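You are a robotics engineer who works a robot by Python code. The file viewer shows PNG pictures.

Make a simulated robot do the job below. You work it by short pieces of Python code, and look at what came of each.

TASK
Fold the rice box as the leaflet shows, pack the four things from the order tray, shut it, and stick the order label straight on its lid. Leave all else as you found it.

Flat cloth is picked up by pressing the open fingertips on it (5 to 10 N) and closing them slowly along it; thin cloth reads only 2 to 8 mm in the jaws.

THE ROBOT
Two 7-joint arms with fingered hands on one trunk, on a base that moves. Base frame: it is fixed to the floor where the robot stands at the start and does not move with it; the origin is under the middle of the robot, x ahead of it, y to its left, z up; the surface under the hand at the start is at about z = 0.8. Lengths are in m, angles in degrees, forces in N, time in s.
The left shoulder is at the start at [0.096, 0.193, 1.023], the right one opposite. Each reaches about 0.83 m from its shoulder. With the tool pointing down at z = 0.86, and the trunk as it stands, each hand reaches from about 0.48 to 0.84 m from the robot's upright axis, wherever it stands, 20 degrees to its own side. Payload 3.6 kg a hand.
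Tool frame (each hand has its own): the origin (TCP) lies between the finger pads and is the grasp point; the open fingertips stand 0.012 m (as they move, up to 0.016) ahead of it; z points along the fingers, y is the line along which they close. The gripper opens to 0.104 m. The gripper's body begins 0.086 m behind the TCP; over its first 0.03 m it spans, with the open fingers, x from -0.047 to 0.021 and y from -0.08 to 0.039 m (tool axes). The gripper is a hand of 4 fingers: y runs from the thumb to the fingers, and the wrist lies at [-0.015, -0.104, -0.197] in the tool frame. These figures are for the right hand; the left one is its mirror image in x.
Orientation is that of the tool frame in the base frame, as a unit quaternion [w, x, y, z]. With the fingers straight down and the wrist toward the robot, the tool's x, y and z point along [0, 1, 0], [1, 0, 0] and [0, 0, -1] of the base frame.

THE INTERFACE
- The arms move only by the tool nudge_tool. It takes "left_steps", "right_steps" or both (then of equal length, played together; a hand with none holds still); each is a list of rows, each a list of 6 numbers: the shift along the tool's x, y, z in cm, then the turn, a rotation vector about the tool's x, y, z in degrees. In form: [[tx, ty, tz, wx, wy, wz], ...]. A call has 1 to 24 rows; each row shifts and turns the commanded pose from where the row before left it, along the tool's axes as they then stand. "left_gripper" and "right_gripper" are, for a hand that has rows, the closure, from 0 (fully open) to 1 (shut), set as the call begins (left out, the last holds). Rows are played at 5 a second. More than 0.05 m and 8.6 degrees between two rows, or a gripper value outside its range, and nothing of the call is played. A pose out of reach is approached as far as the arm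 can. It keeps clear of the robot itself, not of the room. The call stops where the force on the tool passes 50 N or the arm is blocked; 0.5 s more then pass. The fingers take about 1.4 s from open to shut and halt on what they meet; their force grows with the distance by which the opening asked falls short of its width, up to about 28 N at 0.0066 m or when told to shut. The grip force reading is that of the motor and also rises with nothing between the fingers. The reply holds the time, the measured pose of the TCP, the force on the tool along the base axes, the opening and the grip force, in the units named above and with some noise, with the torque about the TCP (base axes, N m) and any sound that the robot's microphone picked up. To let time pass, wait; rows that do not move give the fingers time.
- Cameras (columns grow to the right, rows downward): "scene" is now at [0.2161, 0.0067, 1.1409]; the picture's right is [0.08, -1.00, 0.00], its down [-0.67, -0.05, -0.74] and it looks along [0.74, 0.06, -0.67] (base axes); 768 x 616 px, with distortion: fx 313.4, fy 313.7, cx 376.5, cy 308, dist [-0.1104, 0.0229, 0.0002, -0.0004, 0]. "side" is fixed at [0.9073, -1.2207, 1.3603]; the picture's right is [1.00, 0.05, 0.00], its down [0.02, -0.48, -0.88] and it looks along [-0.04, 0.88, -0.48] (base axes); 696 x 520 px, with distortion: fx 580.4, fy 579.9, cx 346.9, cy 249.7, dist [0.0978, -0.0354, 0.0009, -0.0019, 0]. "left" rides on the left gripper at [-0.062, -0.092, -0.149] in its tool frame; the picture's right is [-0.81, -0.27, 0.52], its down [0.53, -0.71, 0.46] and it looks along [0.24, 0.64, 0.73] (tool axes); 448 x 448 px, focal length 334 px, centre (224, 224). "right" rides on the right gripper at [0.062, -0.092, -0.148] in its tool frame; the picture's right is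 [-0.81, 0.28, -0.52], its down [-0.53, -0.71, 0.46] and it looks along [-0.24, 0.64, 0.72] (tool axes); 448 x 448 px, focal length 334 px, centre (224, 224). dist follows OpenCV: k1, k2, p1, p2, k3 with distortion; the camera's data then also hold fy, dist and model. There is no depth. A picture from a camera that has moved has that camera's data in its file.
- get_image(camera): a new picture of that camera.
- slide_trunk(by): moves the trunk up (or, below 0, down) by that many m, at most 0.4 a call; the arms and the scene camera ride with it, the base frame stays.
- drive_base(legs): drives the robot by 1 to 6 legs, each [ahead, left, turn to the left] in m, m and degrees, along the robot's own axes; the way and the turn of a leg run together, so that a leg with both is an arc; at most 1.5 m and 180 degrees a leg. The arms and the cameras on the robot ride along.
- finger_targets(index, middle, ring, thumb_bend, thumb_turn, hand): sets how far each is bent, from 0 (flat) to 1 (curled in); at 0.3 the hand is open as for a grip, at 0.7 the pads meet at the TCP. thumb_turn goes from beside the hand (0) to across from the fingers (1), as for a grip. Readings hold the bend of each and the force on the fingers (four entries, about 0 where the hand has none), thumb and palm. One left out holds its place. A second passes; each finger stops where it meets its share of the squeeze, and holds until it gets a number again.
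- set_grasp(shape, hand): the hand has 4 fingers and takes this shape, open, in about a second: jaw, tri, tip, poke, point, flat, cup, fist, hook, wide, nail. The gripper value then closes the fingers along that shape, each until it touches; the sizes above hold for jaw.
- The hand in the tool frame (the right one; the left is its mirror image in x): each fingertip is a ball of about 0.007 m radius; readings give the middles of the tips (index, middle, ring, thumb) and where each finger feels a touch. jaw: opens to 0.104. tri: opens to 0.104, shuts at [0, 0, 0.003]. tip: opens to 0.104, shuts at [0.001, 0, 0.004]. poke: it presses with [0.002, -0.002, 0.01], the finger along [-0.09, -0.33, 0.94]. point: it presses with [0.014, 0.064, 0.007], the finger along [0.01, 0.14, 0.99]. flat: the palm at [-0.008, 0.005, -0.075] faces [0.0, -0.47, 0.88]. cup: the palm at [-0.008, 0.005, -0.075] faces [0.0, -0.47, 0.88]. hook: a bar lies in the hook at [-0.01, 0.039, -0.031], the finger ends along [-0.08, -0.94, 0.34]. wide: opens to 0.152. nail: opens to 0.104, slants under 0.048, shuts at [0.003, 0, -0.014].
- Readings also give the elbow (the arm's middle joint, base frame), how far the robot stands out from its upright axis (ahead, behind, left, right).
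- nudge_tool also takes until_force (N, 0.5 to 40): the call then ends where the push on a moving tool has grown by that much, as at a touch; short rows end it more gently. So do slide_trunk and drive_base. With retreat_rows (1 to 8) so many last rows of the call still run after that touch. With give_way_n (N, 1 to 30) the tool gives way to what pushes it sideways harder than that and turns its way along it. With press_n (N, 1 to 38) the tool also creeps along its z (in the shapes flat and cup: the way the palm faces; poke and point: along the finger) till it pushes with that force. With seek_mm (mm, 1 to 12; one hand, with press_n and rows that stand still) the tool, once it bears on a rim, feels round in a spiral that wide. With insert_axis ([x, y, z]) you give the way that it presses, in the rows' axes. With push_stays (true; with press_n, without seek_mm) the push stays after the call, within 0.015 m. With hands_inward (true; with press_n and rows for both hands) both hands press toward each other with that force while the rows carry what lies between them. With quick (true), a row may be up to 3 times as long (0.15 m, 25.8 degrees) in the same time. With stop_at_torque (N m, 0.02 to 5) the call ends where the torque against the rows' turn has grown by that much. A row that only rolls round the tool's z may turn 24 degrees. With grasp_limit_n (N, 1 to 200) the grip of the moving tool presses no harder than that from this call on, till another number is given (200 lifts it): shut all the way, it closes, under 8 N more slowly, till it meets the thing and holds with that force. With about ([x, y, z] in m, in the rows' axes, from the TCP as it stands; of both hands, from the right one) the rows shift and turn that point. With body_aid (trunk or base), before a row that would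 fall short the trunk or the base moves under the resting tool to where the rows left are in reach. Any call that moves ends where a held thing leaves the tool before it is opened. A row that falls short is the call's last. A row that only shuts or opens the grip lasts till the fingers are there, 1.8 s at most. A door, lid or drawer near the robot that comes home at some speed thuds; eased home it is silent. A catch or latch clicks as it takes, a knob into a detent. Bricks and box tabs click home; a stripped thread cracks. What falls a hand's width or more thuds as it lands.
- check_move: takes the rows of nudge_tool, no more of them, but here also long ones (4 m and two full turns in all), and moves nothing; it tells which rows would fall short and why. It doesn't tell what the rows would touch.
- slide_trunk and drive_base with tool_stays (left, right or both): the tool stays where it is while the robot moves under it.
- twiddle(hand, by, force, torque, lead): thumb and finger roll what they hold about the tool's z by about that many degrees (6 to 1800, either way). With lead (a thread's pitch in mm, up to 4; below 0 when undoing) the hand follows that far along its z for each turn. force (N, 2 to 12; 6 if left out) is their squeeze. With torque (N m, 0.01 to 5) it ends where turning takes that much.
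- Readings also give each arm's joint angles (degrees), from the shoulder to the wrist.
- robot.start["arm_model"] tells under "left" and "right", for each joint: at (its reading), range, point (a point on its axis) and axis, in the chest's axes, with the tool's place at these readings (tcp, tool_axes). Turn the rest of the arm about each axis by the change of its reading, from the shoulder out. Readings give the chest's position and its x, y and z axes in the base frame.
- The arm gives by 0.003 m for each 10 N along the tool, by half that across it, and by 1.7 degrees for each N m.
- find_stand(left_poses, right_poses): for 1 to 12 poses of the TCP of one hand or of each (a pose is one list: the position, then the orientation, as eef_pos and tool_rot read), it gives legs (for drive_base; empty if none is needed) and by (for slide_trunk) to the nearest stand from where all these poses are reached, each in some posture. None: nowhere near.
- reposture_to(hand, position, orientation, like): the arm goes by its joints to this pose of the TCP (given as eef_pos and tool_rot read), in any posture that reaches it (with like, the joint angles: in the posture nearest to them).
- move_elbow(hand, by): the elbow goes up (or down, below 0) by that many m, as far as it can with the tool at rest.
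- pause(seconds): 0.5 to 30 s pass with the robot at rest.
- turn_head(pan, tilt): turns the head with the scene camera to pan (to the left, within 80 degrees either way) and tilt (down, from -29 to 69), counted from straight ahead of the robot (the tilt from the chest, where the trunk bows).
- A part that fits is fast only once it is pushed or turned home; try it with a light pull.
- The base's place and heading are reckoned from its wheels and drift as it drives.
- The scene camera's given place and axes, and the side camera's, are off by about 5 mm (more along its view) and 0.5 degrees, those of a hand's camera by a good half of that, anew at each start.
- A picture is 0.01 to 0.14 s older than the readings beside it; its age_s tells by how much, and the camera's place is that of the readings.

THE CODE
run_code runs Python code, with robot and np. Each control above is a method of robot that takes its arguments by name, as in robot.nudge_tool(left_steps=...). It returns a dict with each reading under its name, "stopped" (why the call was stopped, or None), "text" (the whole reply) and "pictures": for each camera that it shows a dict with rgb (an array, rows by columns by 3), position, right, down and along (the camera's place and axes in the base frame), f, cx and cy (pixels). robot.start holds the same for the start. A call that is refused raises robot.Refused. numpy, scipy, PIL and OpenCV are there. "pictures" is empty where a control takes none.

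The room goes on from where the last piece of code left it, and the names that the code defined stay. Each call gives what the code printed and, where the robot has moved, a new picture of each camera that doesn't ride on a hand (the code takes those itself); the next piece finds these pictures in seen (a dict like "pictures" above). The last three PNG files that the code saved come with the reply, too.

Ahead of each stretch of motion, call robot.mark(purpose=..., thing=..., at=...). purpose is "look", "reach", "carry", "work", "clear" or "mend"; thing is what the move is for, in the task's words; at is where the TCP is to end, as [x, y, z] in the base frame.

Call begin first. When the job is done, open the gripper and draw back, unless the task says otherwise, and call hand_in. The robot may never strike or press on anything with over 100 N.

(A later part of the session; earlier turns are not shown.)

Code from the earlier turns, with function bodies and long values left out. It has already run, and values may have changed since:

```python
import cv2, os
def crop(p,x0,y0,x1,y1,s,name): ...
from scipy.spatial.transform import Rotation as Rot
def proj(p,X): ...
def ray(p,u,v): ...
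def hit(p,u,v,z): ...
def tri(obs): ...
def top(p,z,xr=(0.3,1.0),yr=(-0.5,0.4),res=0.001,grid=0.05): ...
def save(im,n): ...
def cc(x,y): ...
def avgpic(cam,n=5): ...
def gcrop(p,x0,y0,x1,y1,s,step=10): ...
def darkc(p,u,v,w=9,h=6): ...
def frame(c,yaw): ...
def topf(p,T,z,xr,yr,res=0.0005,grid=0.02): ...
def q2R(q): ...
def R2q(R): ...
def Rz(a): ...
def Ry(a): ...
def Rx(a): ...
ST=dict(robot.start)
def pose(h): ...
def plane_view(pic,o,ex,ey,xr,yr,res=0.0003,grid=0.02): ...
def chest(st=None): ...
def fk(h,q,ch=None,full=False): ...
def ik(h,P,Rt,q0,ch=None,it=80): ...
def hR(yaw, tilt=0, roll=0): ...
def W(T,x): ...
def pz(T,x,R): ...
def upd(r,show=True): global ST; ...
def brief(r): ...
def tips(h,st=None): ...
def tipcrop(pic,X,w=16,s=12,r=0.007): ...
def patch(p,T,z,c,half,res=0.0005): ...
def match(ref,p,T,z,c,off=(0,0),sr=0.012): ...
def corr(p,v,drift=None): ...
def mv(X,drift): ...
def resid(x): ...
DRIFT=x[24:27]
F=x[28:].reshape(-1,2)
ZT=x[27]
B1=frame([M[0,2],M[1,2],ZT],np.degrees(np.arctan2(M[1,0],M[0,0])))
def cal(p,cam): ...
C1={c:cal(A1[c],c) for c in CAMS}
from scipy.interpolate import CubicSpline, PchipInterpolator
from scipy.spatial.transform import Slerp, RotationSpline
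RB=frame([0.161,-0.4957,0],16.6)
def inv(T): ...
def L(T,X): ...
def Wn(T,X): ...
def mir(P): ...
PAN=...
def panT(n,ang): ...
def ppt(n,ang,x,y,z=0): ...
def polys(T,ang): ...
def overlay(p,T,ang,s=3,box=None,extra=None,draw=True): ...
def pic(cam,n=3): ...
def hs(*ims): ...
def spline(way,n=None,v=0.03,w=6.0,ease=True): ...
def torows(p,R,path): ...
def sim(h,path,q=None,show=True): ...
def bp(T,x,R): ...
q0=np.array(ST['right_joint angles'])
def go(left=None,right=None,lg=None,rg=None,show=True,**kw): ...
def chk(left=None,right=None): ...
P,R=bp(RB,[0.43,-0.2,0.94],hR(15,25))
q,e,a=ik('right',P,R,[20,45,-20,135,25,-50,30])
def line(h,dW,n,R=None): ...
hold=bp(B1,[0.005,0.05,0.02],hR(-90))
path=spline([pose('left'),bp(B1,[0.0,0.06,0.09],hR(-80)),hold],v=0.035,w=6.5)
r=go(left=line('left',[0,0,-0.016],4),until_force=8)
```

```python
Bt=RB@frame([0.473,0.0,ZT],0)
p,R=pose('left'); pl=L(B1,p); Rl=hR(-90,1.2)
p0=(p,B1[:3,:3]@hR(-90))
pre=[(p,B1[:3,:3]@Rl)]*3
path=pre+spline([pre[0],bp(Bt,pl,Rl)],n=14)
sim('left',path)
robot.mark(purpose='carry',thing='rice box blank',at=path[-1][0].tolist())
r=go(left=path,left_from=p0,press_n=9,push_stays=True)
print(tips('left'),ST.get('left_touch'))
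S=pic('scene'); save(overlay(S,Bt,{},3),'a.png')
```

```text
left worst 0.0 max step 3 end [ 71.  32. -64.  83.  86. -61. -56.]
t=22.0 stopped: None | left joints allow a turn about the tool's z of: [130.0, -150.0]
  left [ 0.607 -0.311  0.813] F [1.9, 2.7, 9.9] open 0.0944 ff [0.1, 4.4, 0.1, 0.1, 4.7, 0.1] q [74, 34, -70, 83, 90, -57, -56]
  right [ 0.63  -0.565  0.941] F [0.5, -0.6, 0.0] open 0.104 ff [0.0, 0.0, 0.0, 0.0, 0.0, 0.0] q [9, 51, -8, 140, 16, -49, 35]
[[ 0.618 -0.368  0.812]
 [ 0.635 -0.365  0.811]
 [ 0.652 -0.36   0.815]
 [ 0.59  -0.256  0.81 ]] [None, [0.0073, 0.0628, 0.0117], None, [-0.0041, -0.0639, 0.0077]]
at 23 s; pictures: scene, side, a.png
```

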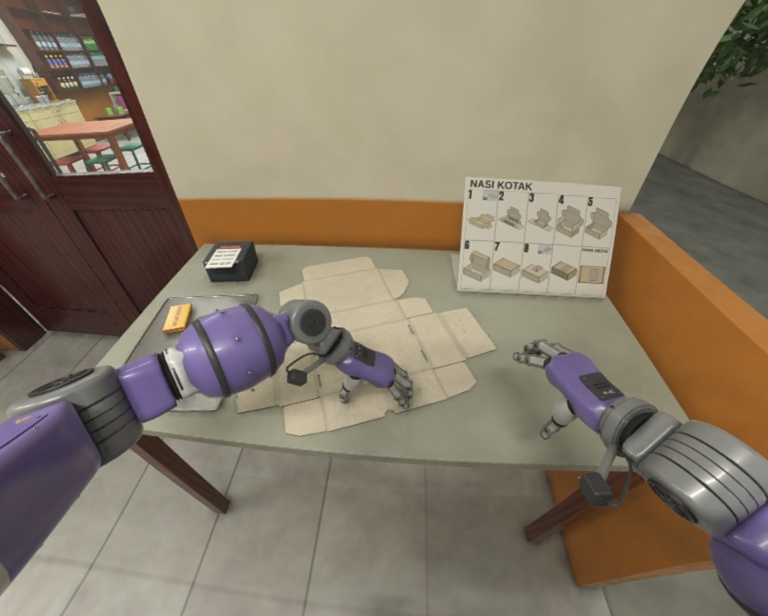

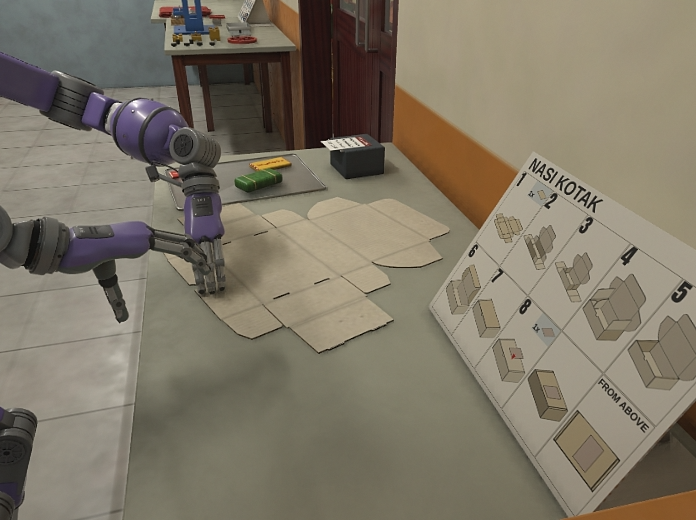

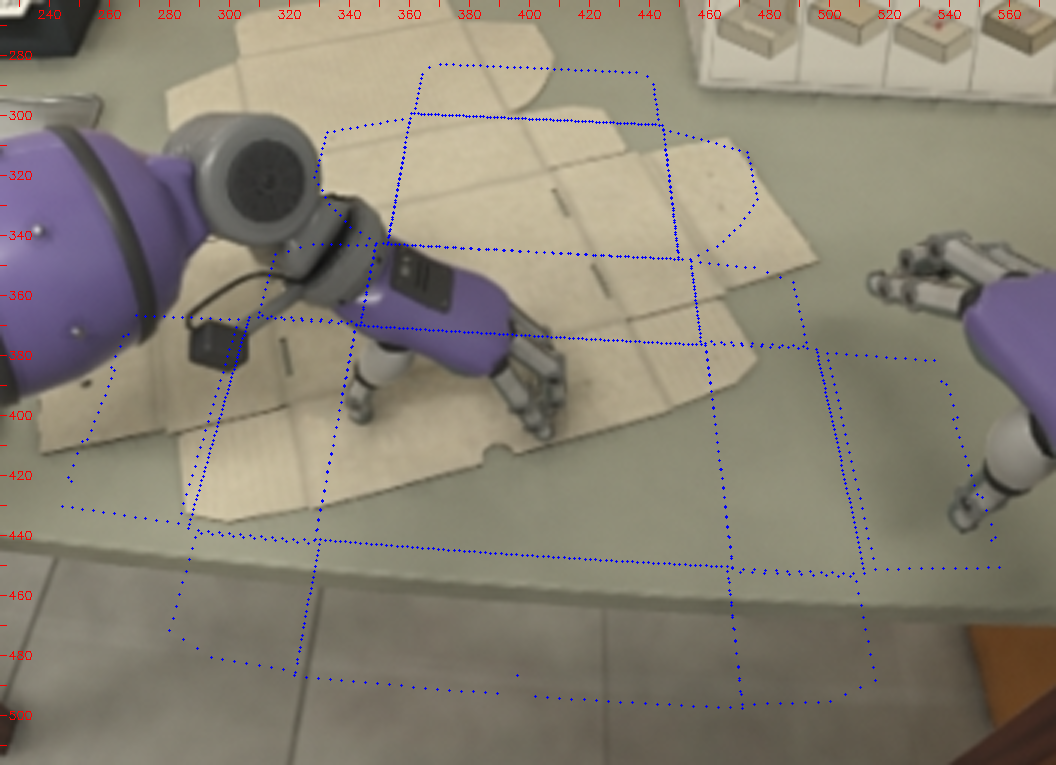

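```python
FB=L(B1,np.c_[F,np.full(len(F),ZT)])[:,:2]
refs2=[patch(C1['scene'],B1,0,c,0.022) for c in FB]
def locate(pics,T,ks=None,sr=0.015,thr=0.8):
    A=[];Bq=[]
    for p in pics:
        for k in (ks if ks is not None else range(len(FB))):
            uv,s=match(refs2[k],p,T,0,FB[k],(0,0),sr)
            if s>thr: A.append(FB[k]); Bq.append(hit(p,*uv,ZT)[:2])
    A=np.array(A);Bq=np.array(Bq); ok=np.ones(len(A),bool)
    for it in range(3):
        a=A[ok]-A[ok].mean(0); b=Bq[ok]-Bq[ok].mean(0)
        th=np.arctan2((a[:,0]*b[:,1]-a[:,1]*b[:,0]).sum(),(a*b).sum()); R=Rz(np.degrees(th))[:2,:2]
        t=Bq[ok].mean(0)-R@A[ok].mean(0); e=np.linalg.norm(A@R.T+t-Bq,axis=1); ok=e<max(0.0015,np.median(e)*2)
    Tn=frame([t[0],t[1],ZT],np.degrees(th))
    print('n',ok.sum(),'err',(e[ok].mean()*1000).round(2),'in robot frame',L(RB,Tn[:3,3]),round(np.degrees(th)-16.6,2))
    return Tn
B2=locate([S],B1)
robot.mark(purpose='mend',thing='rice box blank',at=W(B2,[0.005,0.055,0.0]).tolist())
r=go(left=line('left',[0,0,0.012],2),show=False)
r=upd(robot.set_grasp(shape='wide',hand='left')); print(ST['left_fingertips'],ST['left_bend'])
```

```text
n 22 err 0.34 in robot frame [0.603 0.073 0.804] 20.88
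t=25.7 stopped: None | 
  left [ 0.606 -0.313  0.819] F [-1.1, 0.6, -0.3] open 0.151 ff [0.1, 0.0, 0.0, 0.0, 0.0, 0.0] q [75, 34, -70, 84, 90, -58, -54]
  right [ 0.631 -0.565  0.941] F [-0.6, -0.2, 0.0] open 0.104 ff [0.0, 0.0, 0.0, 0.1, 0.0, 0.0] q [9, 51, -8, 140, 16, -49, 35]
[[-0.0057, 0.0806, -0.0139], [0.0106, 0.0815, -0.0131], [0.0281, 0.082, -0.0151], [0.001, -0.0827, -0.0133]] [0.15, 0.17, 0.14, 0.0, 1.0]
at 26 s; pictures: scene, side
```

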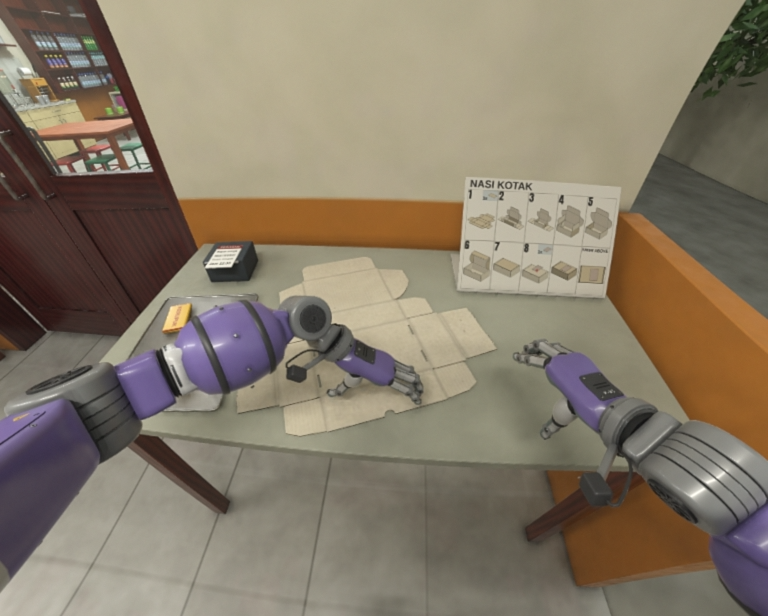

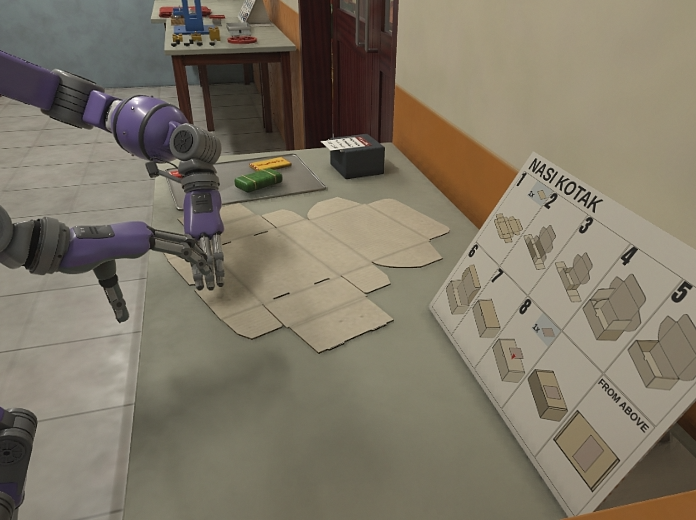

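```python
hl=[0.003,0.055,-0.003]
path=spline([pose('left'),bp(B2,[-0.03,0.055,0.01],hR(-90)),bp(B2,hl,hR(-90))],n=7)
r=go(left=path,show=False)
a=bp(B2,[hl[0],hl[1],-0.007],hR(-90)); b=bp(Bt,[hl[0],hl[1],-0.007],hR(-90))
full=spline([a,b],n=15)
robot.mark(purpose='carry',thing='rice box blank',at=b[0].tolist())
r=go(left=[a]*4+full[:6],press_n=7,push_stays=True)
print(ST['left_fingertips'],ST.get('left_touch'))
p,R=pose('left'); Tg=np.eye(4); Tg[:3,:3]=R@hR(-90).T; Tg=frame([0,0,0],np.degrees(np.arctan2(Tg[1,0],Tg[0,0]))); Tg[:3,3]=p-Tg[:3,:3]@np.array(hl); Tg[2,3]=ZT
S=pic('scene'); save(overlay(S,Tg,{},3),'a.png'); B3=locate([S],Tg)
```

```text
t=30.2 stopped: None | left joints allow a turn about the tool's z of: [40.0, -190.0]
  left [ 0.656 -0.243  0.796] F [2.7, 3.9, 9.6] open 0.1516 ff [0.0, 5.6, 0.0, 0.1, 3.5, 0.0] q [74, 31, -64, 67, 90, -56, -58]
  right [ 0.63  -0.565  0.941] F [0.2, -0.2, -0.1] open 0.104 ff [0.0, 0.1, 0.0, 0.0, 0.0, 0.0] q [9, 51, -8, 140, 16, -49, 35]
[[-0.0058, 0.0823, -0.015], [0.0111, 0.0836, -0.0128], [0.0274, 0.0829, -0.0169], [-0.0003, -0.0842, -0.0146]] [None, [0.0085, 0.0878, -0.006], None, [-0.0005, -0.084, -0.0093]]
n 1 err 0.0 in robot frame [0.416 0.019 0.804] -16.6
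at 30 s; pictures: scene, side, a.png
```

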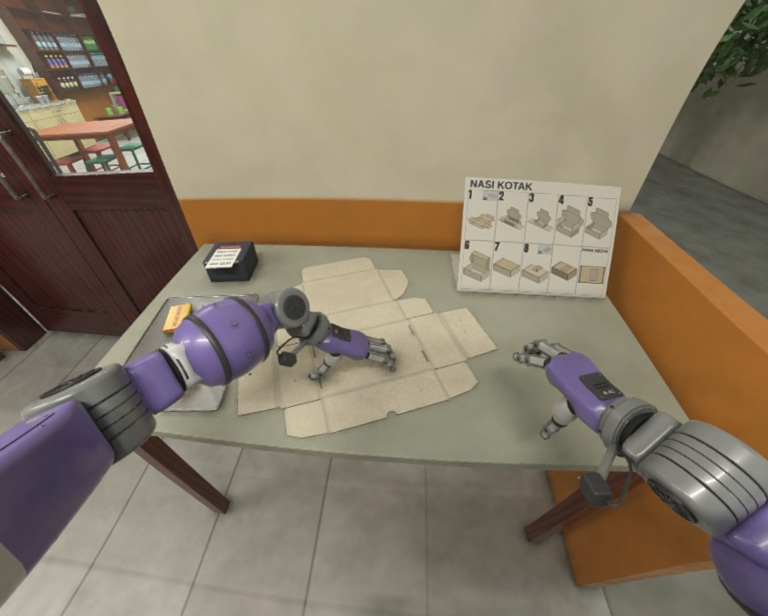

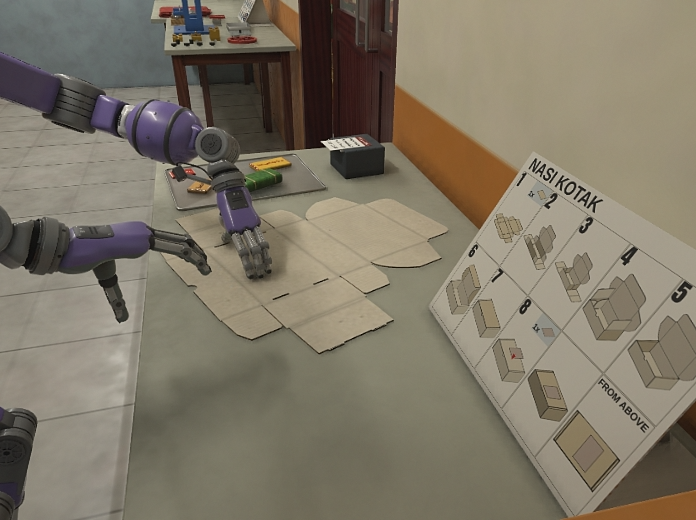

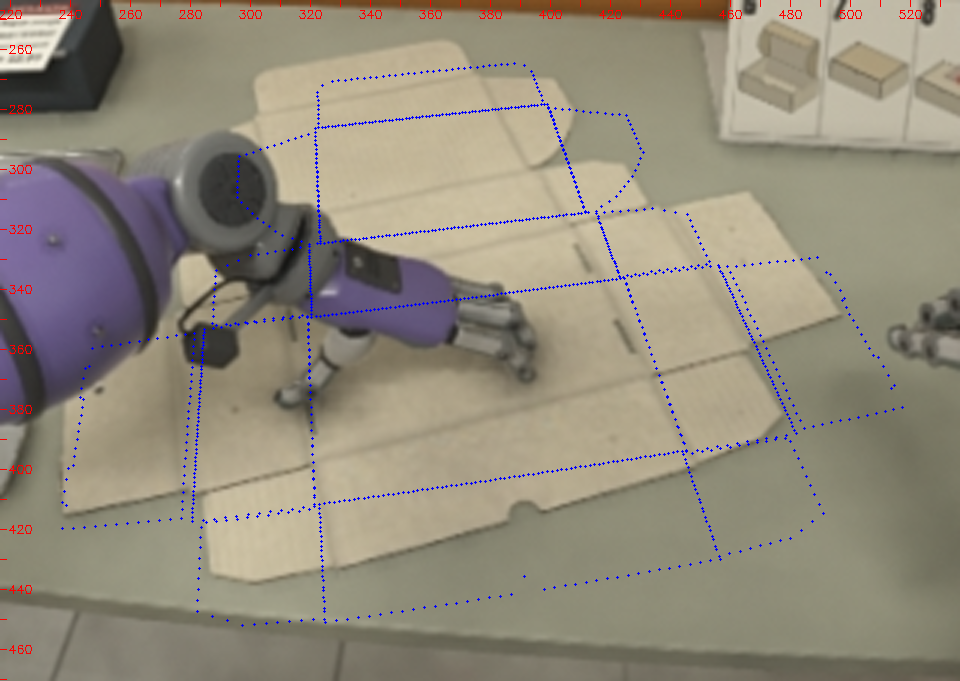

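```python
B3=locate([S],B2)
robot.mark(purpose='reach',thing='rice box blank',at=W(B3,[0.0,0.06,0.02]).tolist())
r=go(left=line('left',[0,0,0.025],2),show=False)
tgt=L(RB,W(B3,[-0.5,-0.01,0])); th=np.degrees(np.arctan2(B3[1,0],B3[0,0]))-16.6
d=Rz(-th/2)@np.array([tgt[0],tgt[1],0])/np.sinc(np.radians(th)/2/np.pi); print(d,th)
r=upd(robot.drive_base(legs=[[float(d[0]),float(d[1]),float(th)]])); print(ST['robot x, y, heading'])
r=upd(robot.set_grasp(shape='nail',hand='right')); print(ST['right_fingertips'],ST['right_bend'])
S=pic('scene'); B4=locate([S,pic('right')],B3)
```

```text
n 20 err 0.35 in robot frame [0.6   0.071 0.804] 21.46
[ 0.114 -0.146  0.   ] 21.459434890175203
t=33.1 stopped: None | 
  left [ 0.69  -0.159  0.817] F [-0.8, -0.1, 0.2] open 0.1522 ff [0.0, 0.0, 0.0, 0.1, 0.0, 0.1] q [75, 33, -64, 72, 89, -58, -54]
  right [ 0.786 -0.466  0.94 ] F [-0.5, -0.1, 0.1] open 0.104 ff [0.0, 0.0, 0.0, 0.0, 0.1, 0.1] q [9, 51, -8, 140, 16, -49, 35]
[0.3227, -0.5726, 38.2]
t=34.0 stopped: None | 
  left [ 0.692 -0.16   0.816] F [0.0, -0.7, -0.3] open 0.1522 ff [0.1, 0.0, 0.0, 0.0, 0.0, 0.1] q [75, 33, -64, 72, 89, -58, -54]
  right [ 0.786 -0.466  0.94 ] F [-0.9, -0.1, -0.7] open 0.0977 ff [0.0, 0.0, 0.0, 0.1, 0.1, 0.1] q [9, 51, -8, 140, 16, -49, 35]
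[[-0.0005, 0.0593, 0.0022], [-0.0096, -0.0039, -0.0422], [-0.0247, -0.0075, -0.0521], [-0.0006, -0.059, 0.0021]] [0.31, 0.9, 0.93, 0.3, 0.97]
n 28 err 0.56 in robot frame [0.597 0.073 0.804] 21.45
at 37 s; pictures: scene, side
```

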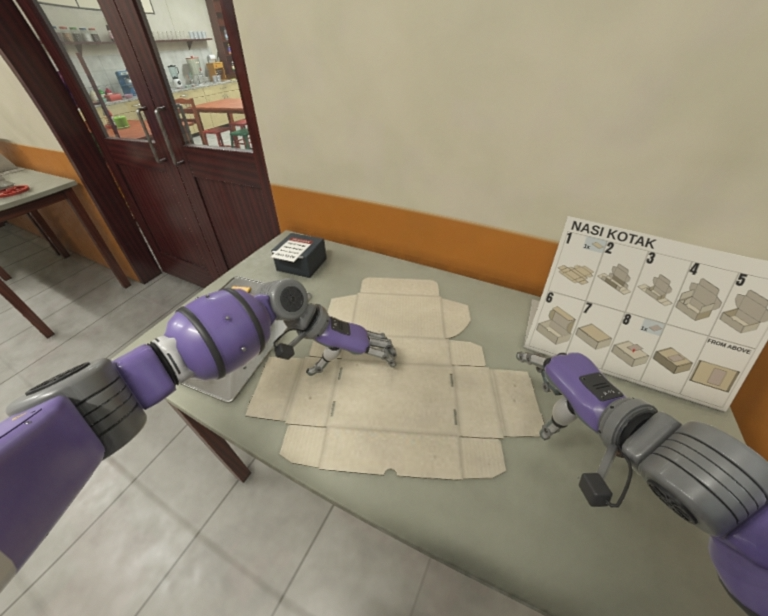

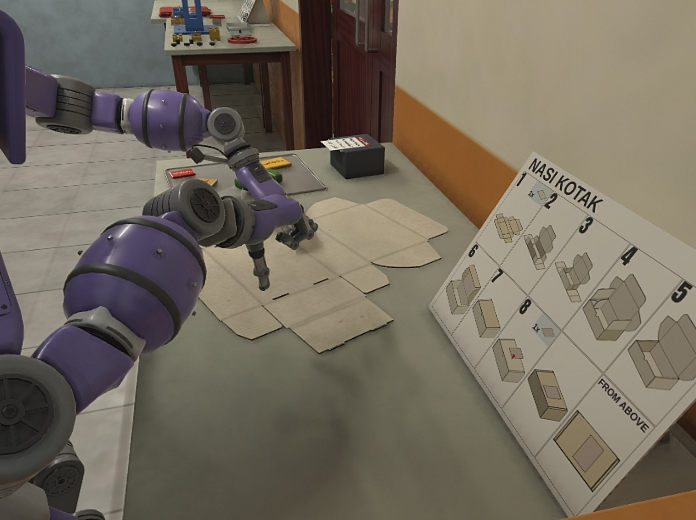

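```python
def yawof(T): return np.degrees(np.arctan2(T[1,0],T[0,0]))
def redrift(Ttrue,Tside):
    global DRIFT
    D=Ttrue@inv(Tside); c=np.array([0.7,-0.3,0])
    newc=W(D,mv(c,DRIFT)); DRIFT=np.array([newc[0]-c[0],newc[1]-c[1],DRIFT[2]+np.radians(yawof(D))]); print('drift',DRIFT*1000)
Ts=locate([pic('side')],B4); redrift(B4,Ts)
BX=B4.copy()
lp=spline([pose('left'),bp(BX,[0.015,0.065,0.010],hR(-86)),bp(BX,[0.005,0.06,-0.003],hR(-90))],n=10)
rp=spline([pose('right'),bp(BX,[-0.14,-0.09,0.08],hR(12,25)),bp(BX,[-0.155,-0.06,0.03],hR(10,25))],n=10)
sim('left',lp); sim('right',rp)
robot.mark(purpose='reach',thing='front wall of the rice box',at=rp[-1][0].tolist())
r=go(left=lp,right=rp,rg=0.6)
print(ST['right_fingertips'],ST['right_bend'])
Sd=pic('side'); p,R=pose('right')
save(hs(plane_view(Sd,p,R[:,1],R[:,2],(-0.1,0.08),(-0.13,0.04),0.00025,0.01),cv2.resize(pic('right')['rgb'],None,fx=2,fy=2,interpolation=cv2.INTER_CUBIC)),'a.png')
```

```text
n 11 err 0.82 in robot frame [0.6   0.071 0.804] 21.5
drift [-3.143  5.887 -8.314]
left worst 0.0 max step 1 end [ 72.  30. -63.  73.  89. -63. -63.]
right worst 7.1 max step 7 end [ -1.  20. -36. 132. -36. -50.  41.]
t=40.8 stopped: None | right hand out of reach, approached as far as the arm can: row 3 (row 3: joint 4 at its end (1 is at the shoulder); short by 0.012 m and 0.0 degrees) left joints allow a turn about the tool's z of: [50.0, -210.0] right joints allow a turn about the tool's z of: [0.0, -290.0]
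  left [ 0.689 -0.175  0.815] F [0.5, 0.1, 0.3] open 0.1522 ff [0.1, 0.0, 0.1, 0.0, 0.0, 0.0] q [75, 32, -64, 73, 89, -59, -56]
  right [ 0.742 -0.446  0.931] F [-0.7, 0.9, -0.6] open 0.0467 ff [0.0, 0.0, 0.1, 0.0, 0.1, 0.0] q [9, 42, -15, 144, 5, -56, 34]
[[0.0012, 0.0293, -0.0136], [-0.0087, -0.0037, -0.0474], [-0.0248, -0.007, -0.0539], [0.0006, -0.0309, -0.0148]] [0.62, 0.93, 0.95, 0.39, 1.0]
at 41 s; pictures: scene, side, a.png
```

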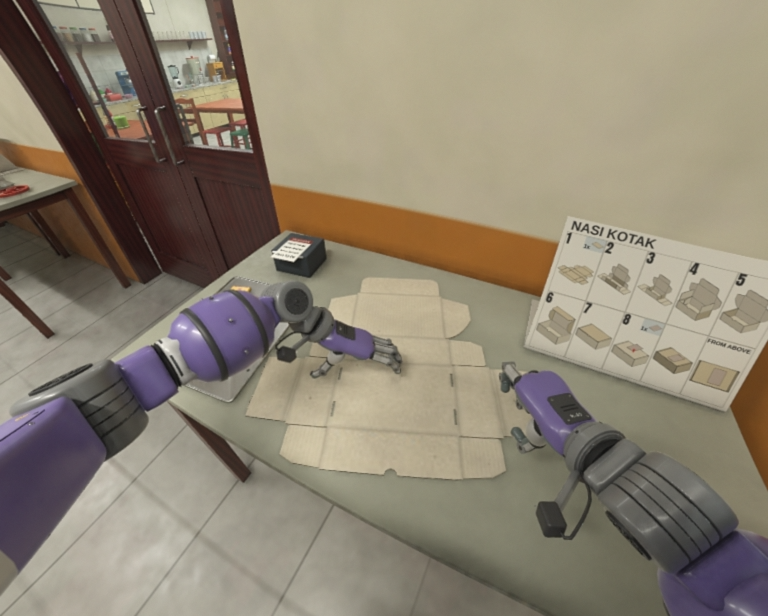

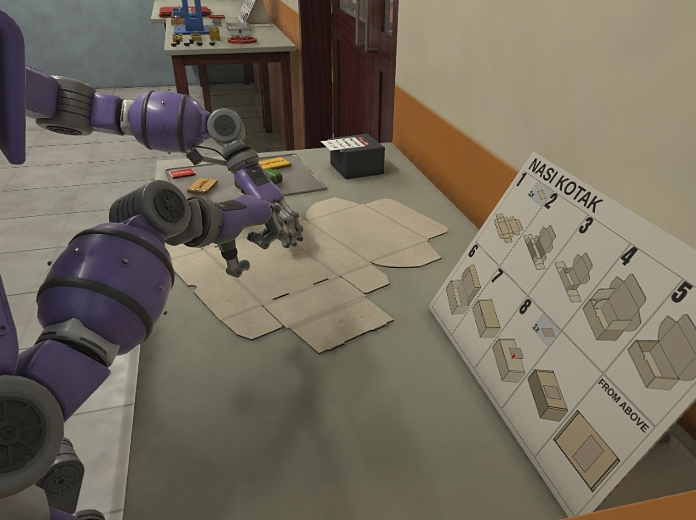

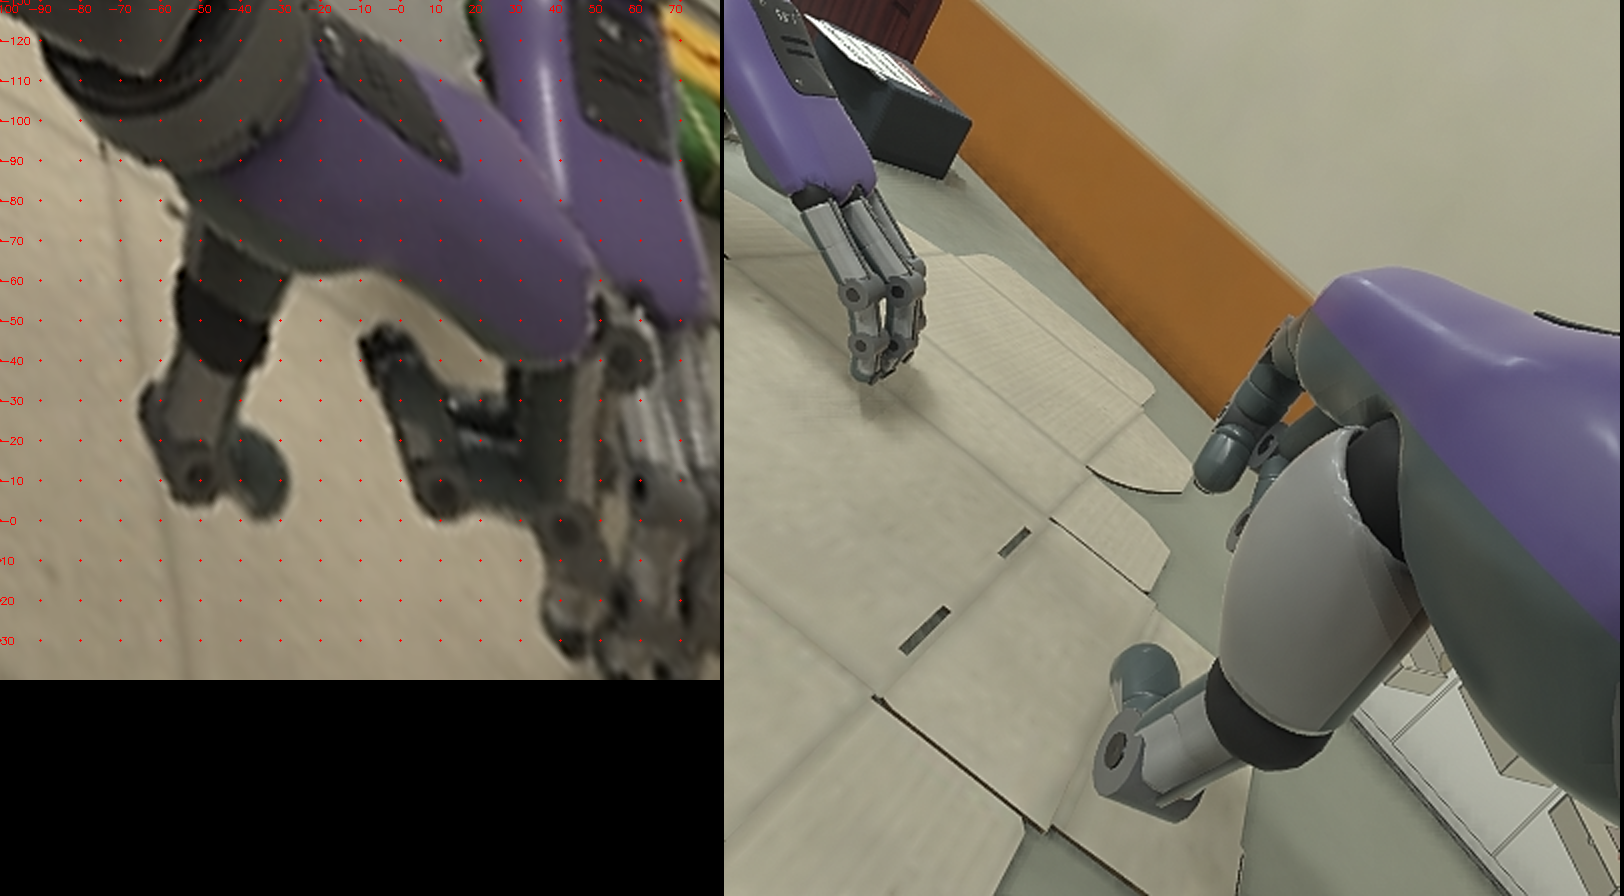

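```python
Rr=pic('right'); p,R=pose('right')
def hitplane(pc,u,v,o,n):
    d=ray(pc,u,v); return pc['position']+d*((o-pc['position'])@n)/(d@n)
for n,u,v,x in [('ip',195.5,375,0.009),('tip',211,340,0.0),('idx',245,233,0.001)]:
    print(n,R.T@(hitplane(Rr,u,v,p+x*R[:,0],R[:,0])-p))
save(hs(gcrop(Rr,165,300,275,420,7),gcrop(Sd,215,225,295,290,10)),'a.png')
def tippose(T,x,Rl,tip):
    R=T[:3,:3]@Rl; return (W(T,x)-R@np.asarray(tip),R)
TH=np.array(ST['right_fingertips'][3])
lp=spline([pose('left'),bp(BX,[0.005,0.06,-0.003],hR(-90))],n=10)
rp=spline([pose('right'),tippose(BX,[-0.13,-0.11,0.055],hR(8,5),TH),tippose(BX,[-0.171,-0.065,0.013],hR(5,5),TH)],n=10)
sim('left',lp); sim('right',rp); chk(lp,rp)
```

```text
ip [ 0.009 -0.057 -0.026]
tip [ 0.    -0.035 -0.009]
idx [ 0.001  0.031 -0.01 ]
left worst 0.0 max step 1 end [ 72.  30. -63.  73.  89. -64. -63.]
right worst 0.0 max step 5 end [ 17.  19. -40. 127. -16. -77.  39.]
every row is in reach
left fingertips at the last pose, as now bent (base frame): [[0.725, -0.273, 0.817], [0.739, -0.263, 0.815], [0.753, -0.253, 0.819], [0.627, -0.139, 0.817]]
right fingertips at the last pose, as now bent (base frame): [[0.661, -0.372, 0.821], [0.642, -0.403, 0.851], [0.65, -0.417, 0.859], [0.618, -0.412, 0.816]]
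at 41 s; pictures: scene, side, a.png
```

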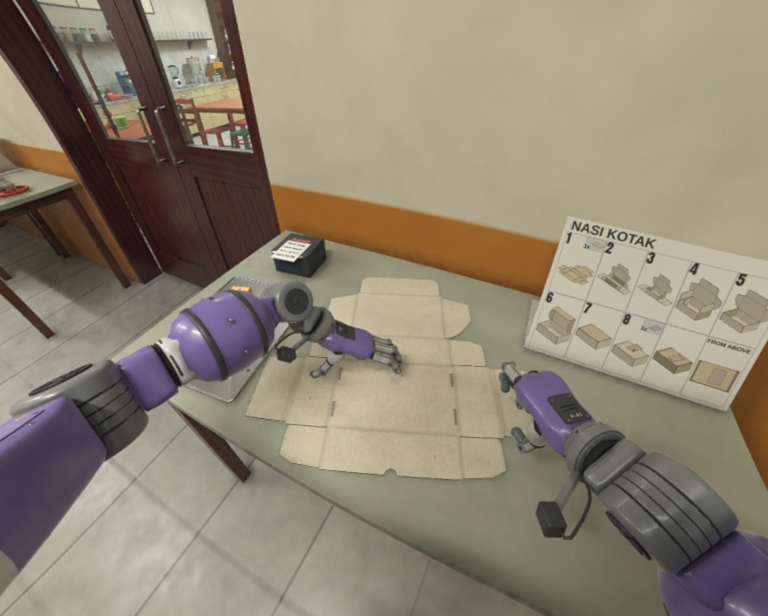

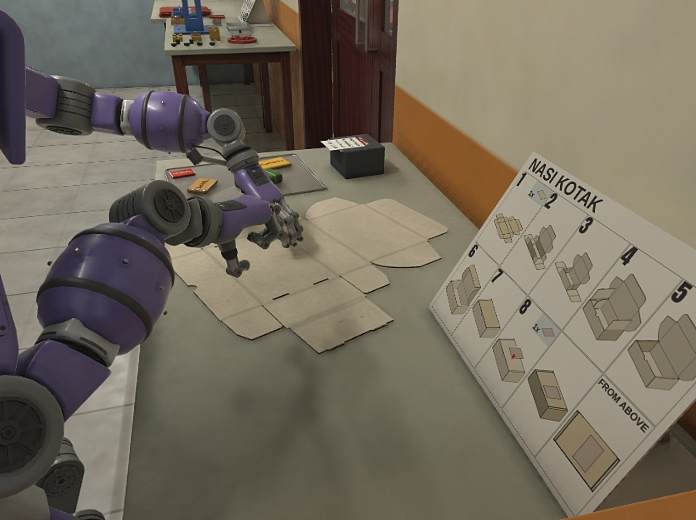

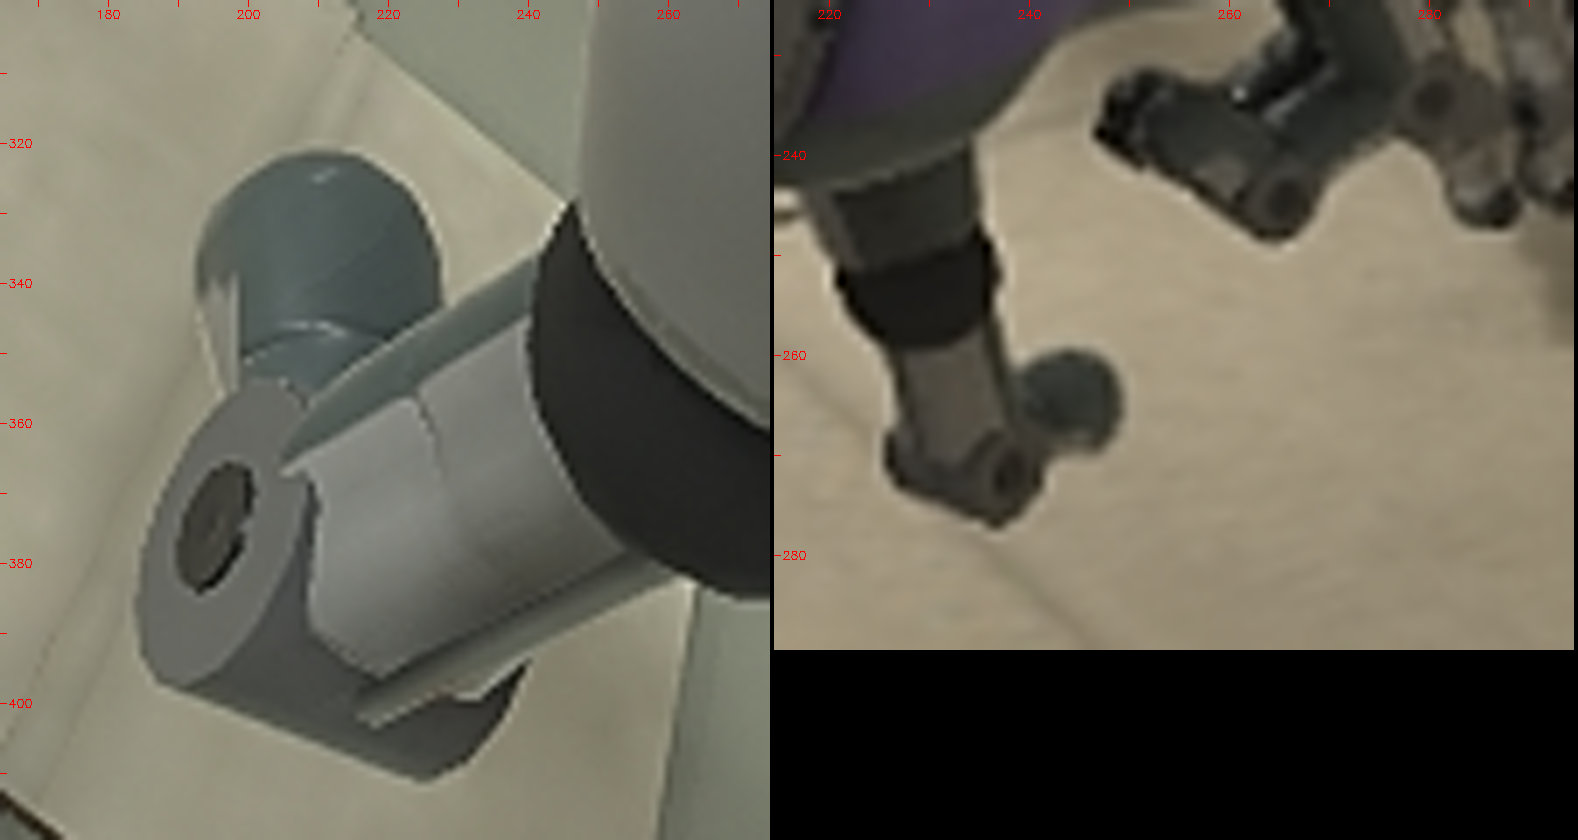

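```python
robot.mark(purpose='reach',thing='front wall of the rice box',at=rp[-1][0].tolist())
r=go(left=lp,right=rp,show=False)
r=go(left=[pose('left')]*5,press_n=12,push_stays=True)
r=go(right=[pose('right')]*5,press_n=3)
def rep(h,T=None):
    T=BX if T is None else T
    print(h,'tips(box mm)',(L(T,tips(h))*1000).round(1).tolist(),'F(box)',(np.array(ST[h+'_ft_force'])@T[:3,:3]).round(1),'ff',ST[h+'_finger forces'])
    print('   tool tips',ST[h+'_fingertips'],'touch',ST.get(h+'_touch') if h+'_touch' in LAST else None)
_upd=upd
def upd(r,show=True):
    global LAST
    LAST=r; return _upd(r,show)
LAST=r
rep('right'); rep('left')
S=pic('scene'); Rr=pic('right')
save(hs(overlay(S,BX,{},3),overlay(Rr,BX,{},3,(100,200,330,448))),'a.png')
```

```text
t=44.8 stopped: None | left joints allow a turn about the tool's z of: [50.0, -220.0]
  left [ 0.681 -0.205  0.794] F [-1.6, -0.4, 12.5] open 0.1522 ff [0.1, 6.8, 0.0, 0.0, 6.0, 0.1] q [73, 30, -65, 71, 91, -62, -65]
  right [ 0.64  -0.391  0.803] F [-0.3, -0.5, 0.0] open 0.0416 ff [0.0, 0.0, 0.1, 0.0, 0.0, 0.0] q [17, 19, -40, 127, -16, -78, 39]
t=46.3 stopped: None | right joints allow a turn about the tool's z of: [30.0, -300.0]
  left [ 0.681 -0.206  0.795] F [-3.1, 0.4, 12.4] open 0.1522 ff [0.0, 8.0, 0.1, 0.0, 4.5, 0.0] q [73, 30, -65, 71, 91, -62, -65]
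  right [ 0.641 -0.391  0.797] F [-1.2, 0.2, -0.3] open 0.0416 ff [0.0, 0.0, 0.1, 0.0, 0.0, 0.0] q [17, 19, -40, 126, -16, -76, 40]
right tips(box mm) [[-113.6, -58.7, 9.2], [-147.2, -71.5, 40.5], [-149.6, -87.8, 46.7], [-170.0, -63.6, 6.6]] F(box) [-0.8  0.9 -0.3] ff [0.0, 0.0, 0.1, 0.0, 0.0, 0.0]
   tool tips [[0.0011, 0.0281, -0.0133], [-0.0087, -0.0037, -0.0474], [-0.0248, -0.007, -0.0539], [0.0012, -0.0285, -0.0155]] touch None
left tips(box mm) [[0.3, -23.5, 7.0], [16.7, -24.9, 5.9], [33.5, -24.0, 9.0], [5.7, 142.7, 5.1]] F(box) [-2.2  2.2 12.4] ff [0.0, 8.0, 0.1, 0.0, 4.5, 0.0]
   tool tips [[-0.0058, 0.0823, -0.015], [0.0106, 0.0837, -0.0139], [0.0274, 0.0829, -0.0169], [-0.0001, -0.0839, -0.0158]] touch [None, [0.0087, 0.0879, -0.0074], None, [0.0004, -0.0846, -0.0097]]
at 46 s; pictures: scene, side, a.png
```

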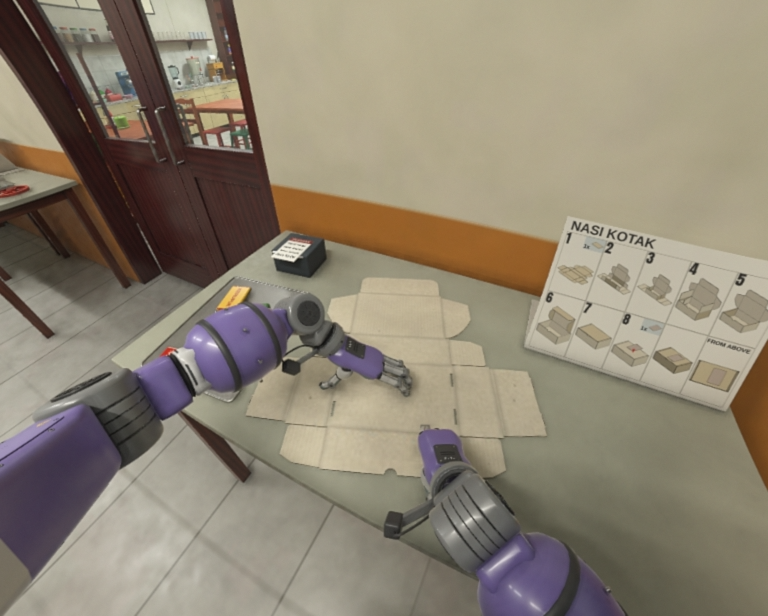

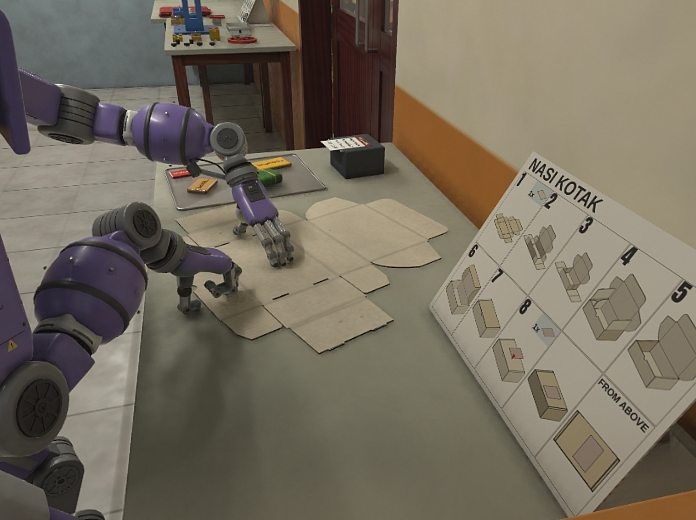

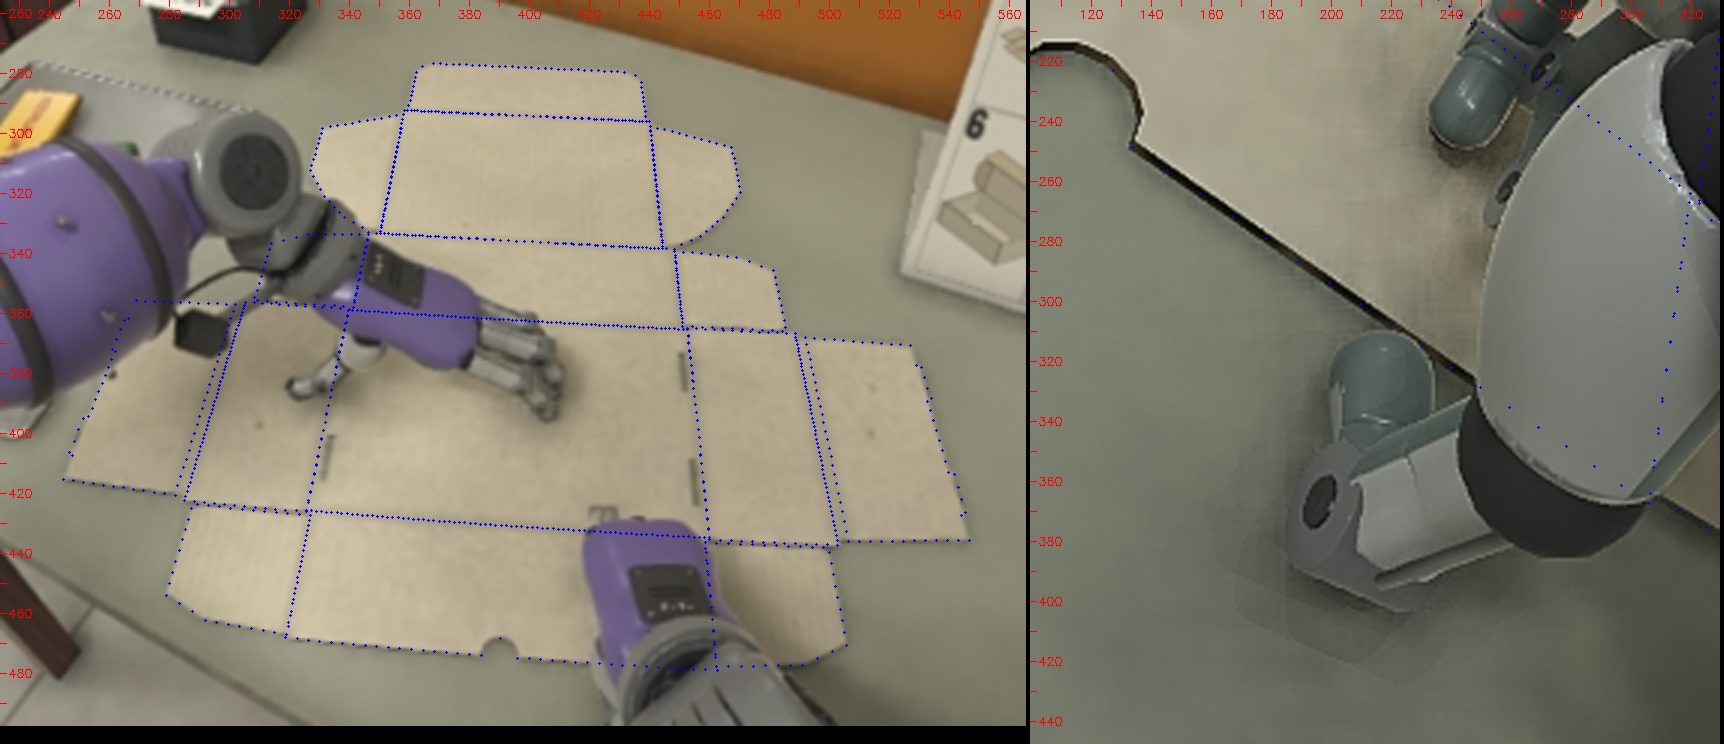

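```python
TH=np.array(ST['right_fingertips'][3])
robot.mark(purpose='work',thing='front wall of the rice box',at=W(BX,[-0.13,-0.06,0.0]).tolist())
a=tippose(BX,[-0.169,-0.064,0.0055],hR(3,9),TH)
r=go(right=spline([pose('right'),a],n=2)+[a]*3,press_n=3,show=False); rep('right')
f=BX[:3,0]
r=go(right=line('right',f*0.011,5),press_n=3); rep('right')
Rr=pic('right'); Sd=pic('side')
save(hs(overlay(Rr,BX,{},4,(120,220,300,420)),overlay(Sd,BX,{},8,(160,260,260,350))),'a.png')
```

```text
right tips(box mm) [[-112.9, -61.0, 11.1], [-148.9, -72.9, 39.9], [-152.2, -89.2, 45.9], [-169.1, -64.2, 4.6]] F(box) [-0.9 -0.   3.8] ff [0.0, 0.0, 0.0, 0.0, 3.9, 0.1]
   tool tips [[0.0011, 0.0281, -0.0133], [-0.0087, -0.0037, -0.0474], [-0.0248, -0.007, -0.0539], [0.0012, -0.0285, -0.0155]] touch [None, None, None, [-0.0027, -0.0315, -0.0071]]
t=49.0 stopped: None | right joints allow a turn about the tool's z of: [30.0, -300.0]
  left [ 0.682 -0.206  0.795] F [-0.6, 0.4, 11.4] open 0.1522 ff [0.0, 8.2, 0.1, 0.0, 3.2, 0.0] q [73, 30, -65, 71, 91, -62, -65]
  right [ 0.651 -0.386  0.799] F [-4.0, -3.6, 5.3] open 0.0414 ff [0.1, 0.0, 0.0, 0.0, 9.0, 0.1] q [16, 18, -40, 125, -21, -72, 42]
right tips(box mm) [[-103.7, -62.0, 12.3], [-139.9, -73.6, 41.0], [-143.3, -89.9, 46.9], [-160.2, -63.4, 4.3]] F(box) [-5.4 -0.4  5.3] ff [0.1, 0.0, 0.0, 0.0, 9.0, 0.1]
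   tool tips [[0.0011, 0.0281, -0.0133], [-0.0087, -0.0037, -0.0474], [-0.0248, -0.007, -0.0539], [0.0025, -0.029, -0.0142]] touch [None, None, None, [-0.0018, -0.0287, -0.0074]]
at 49 s; pictures: scene, side, a.png
```

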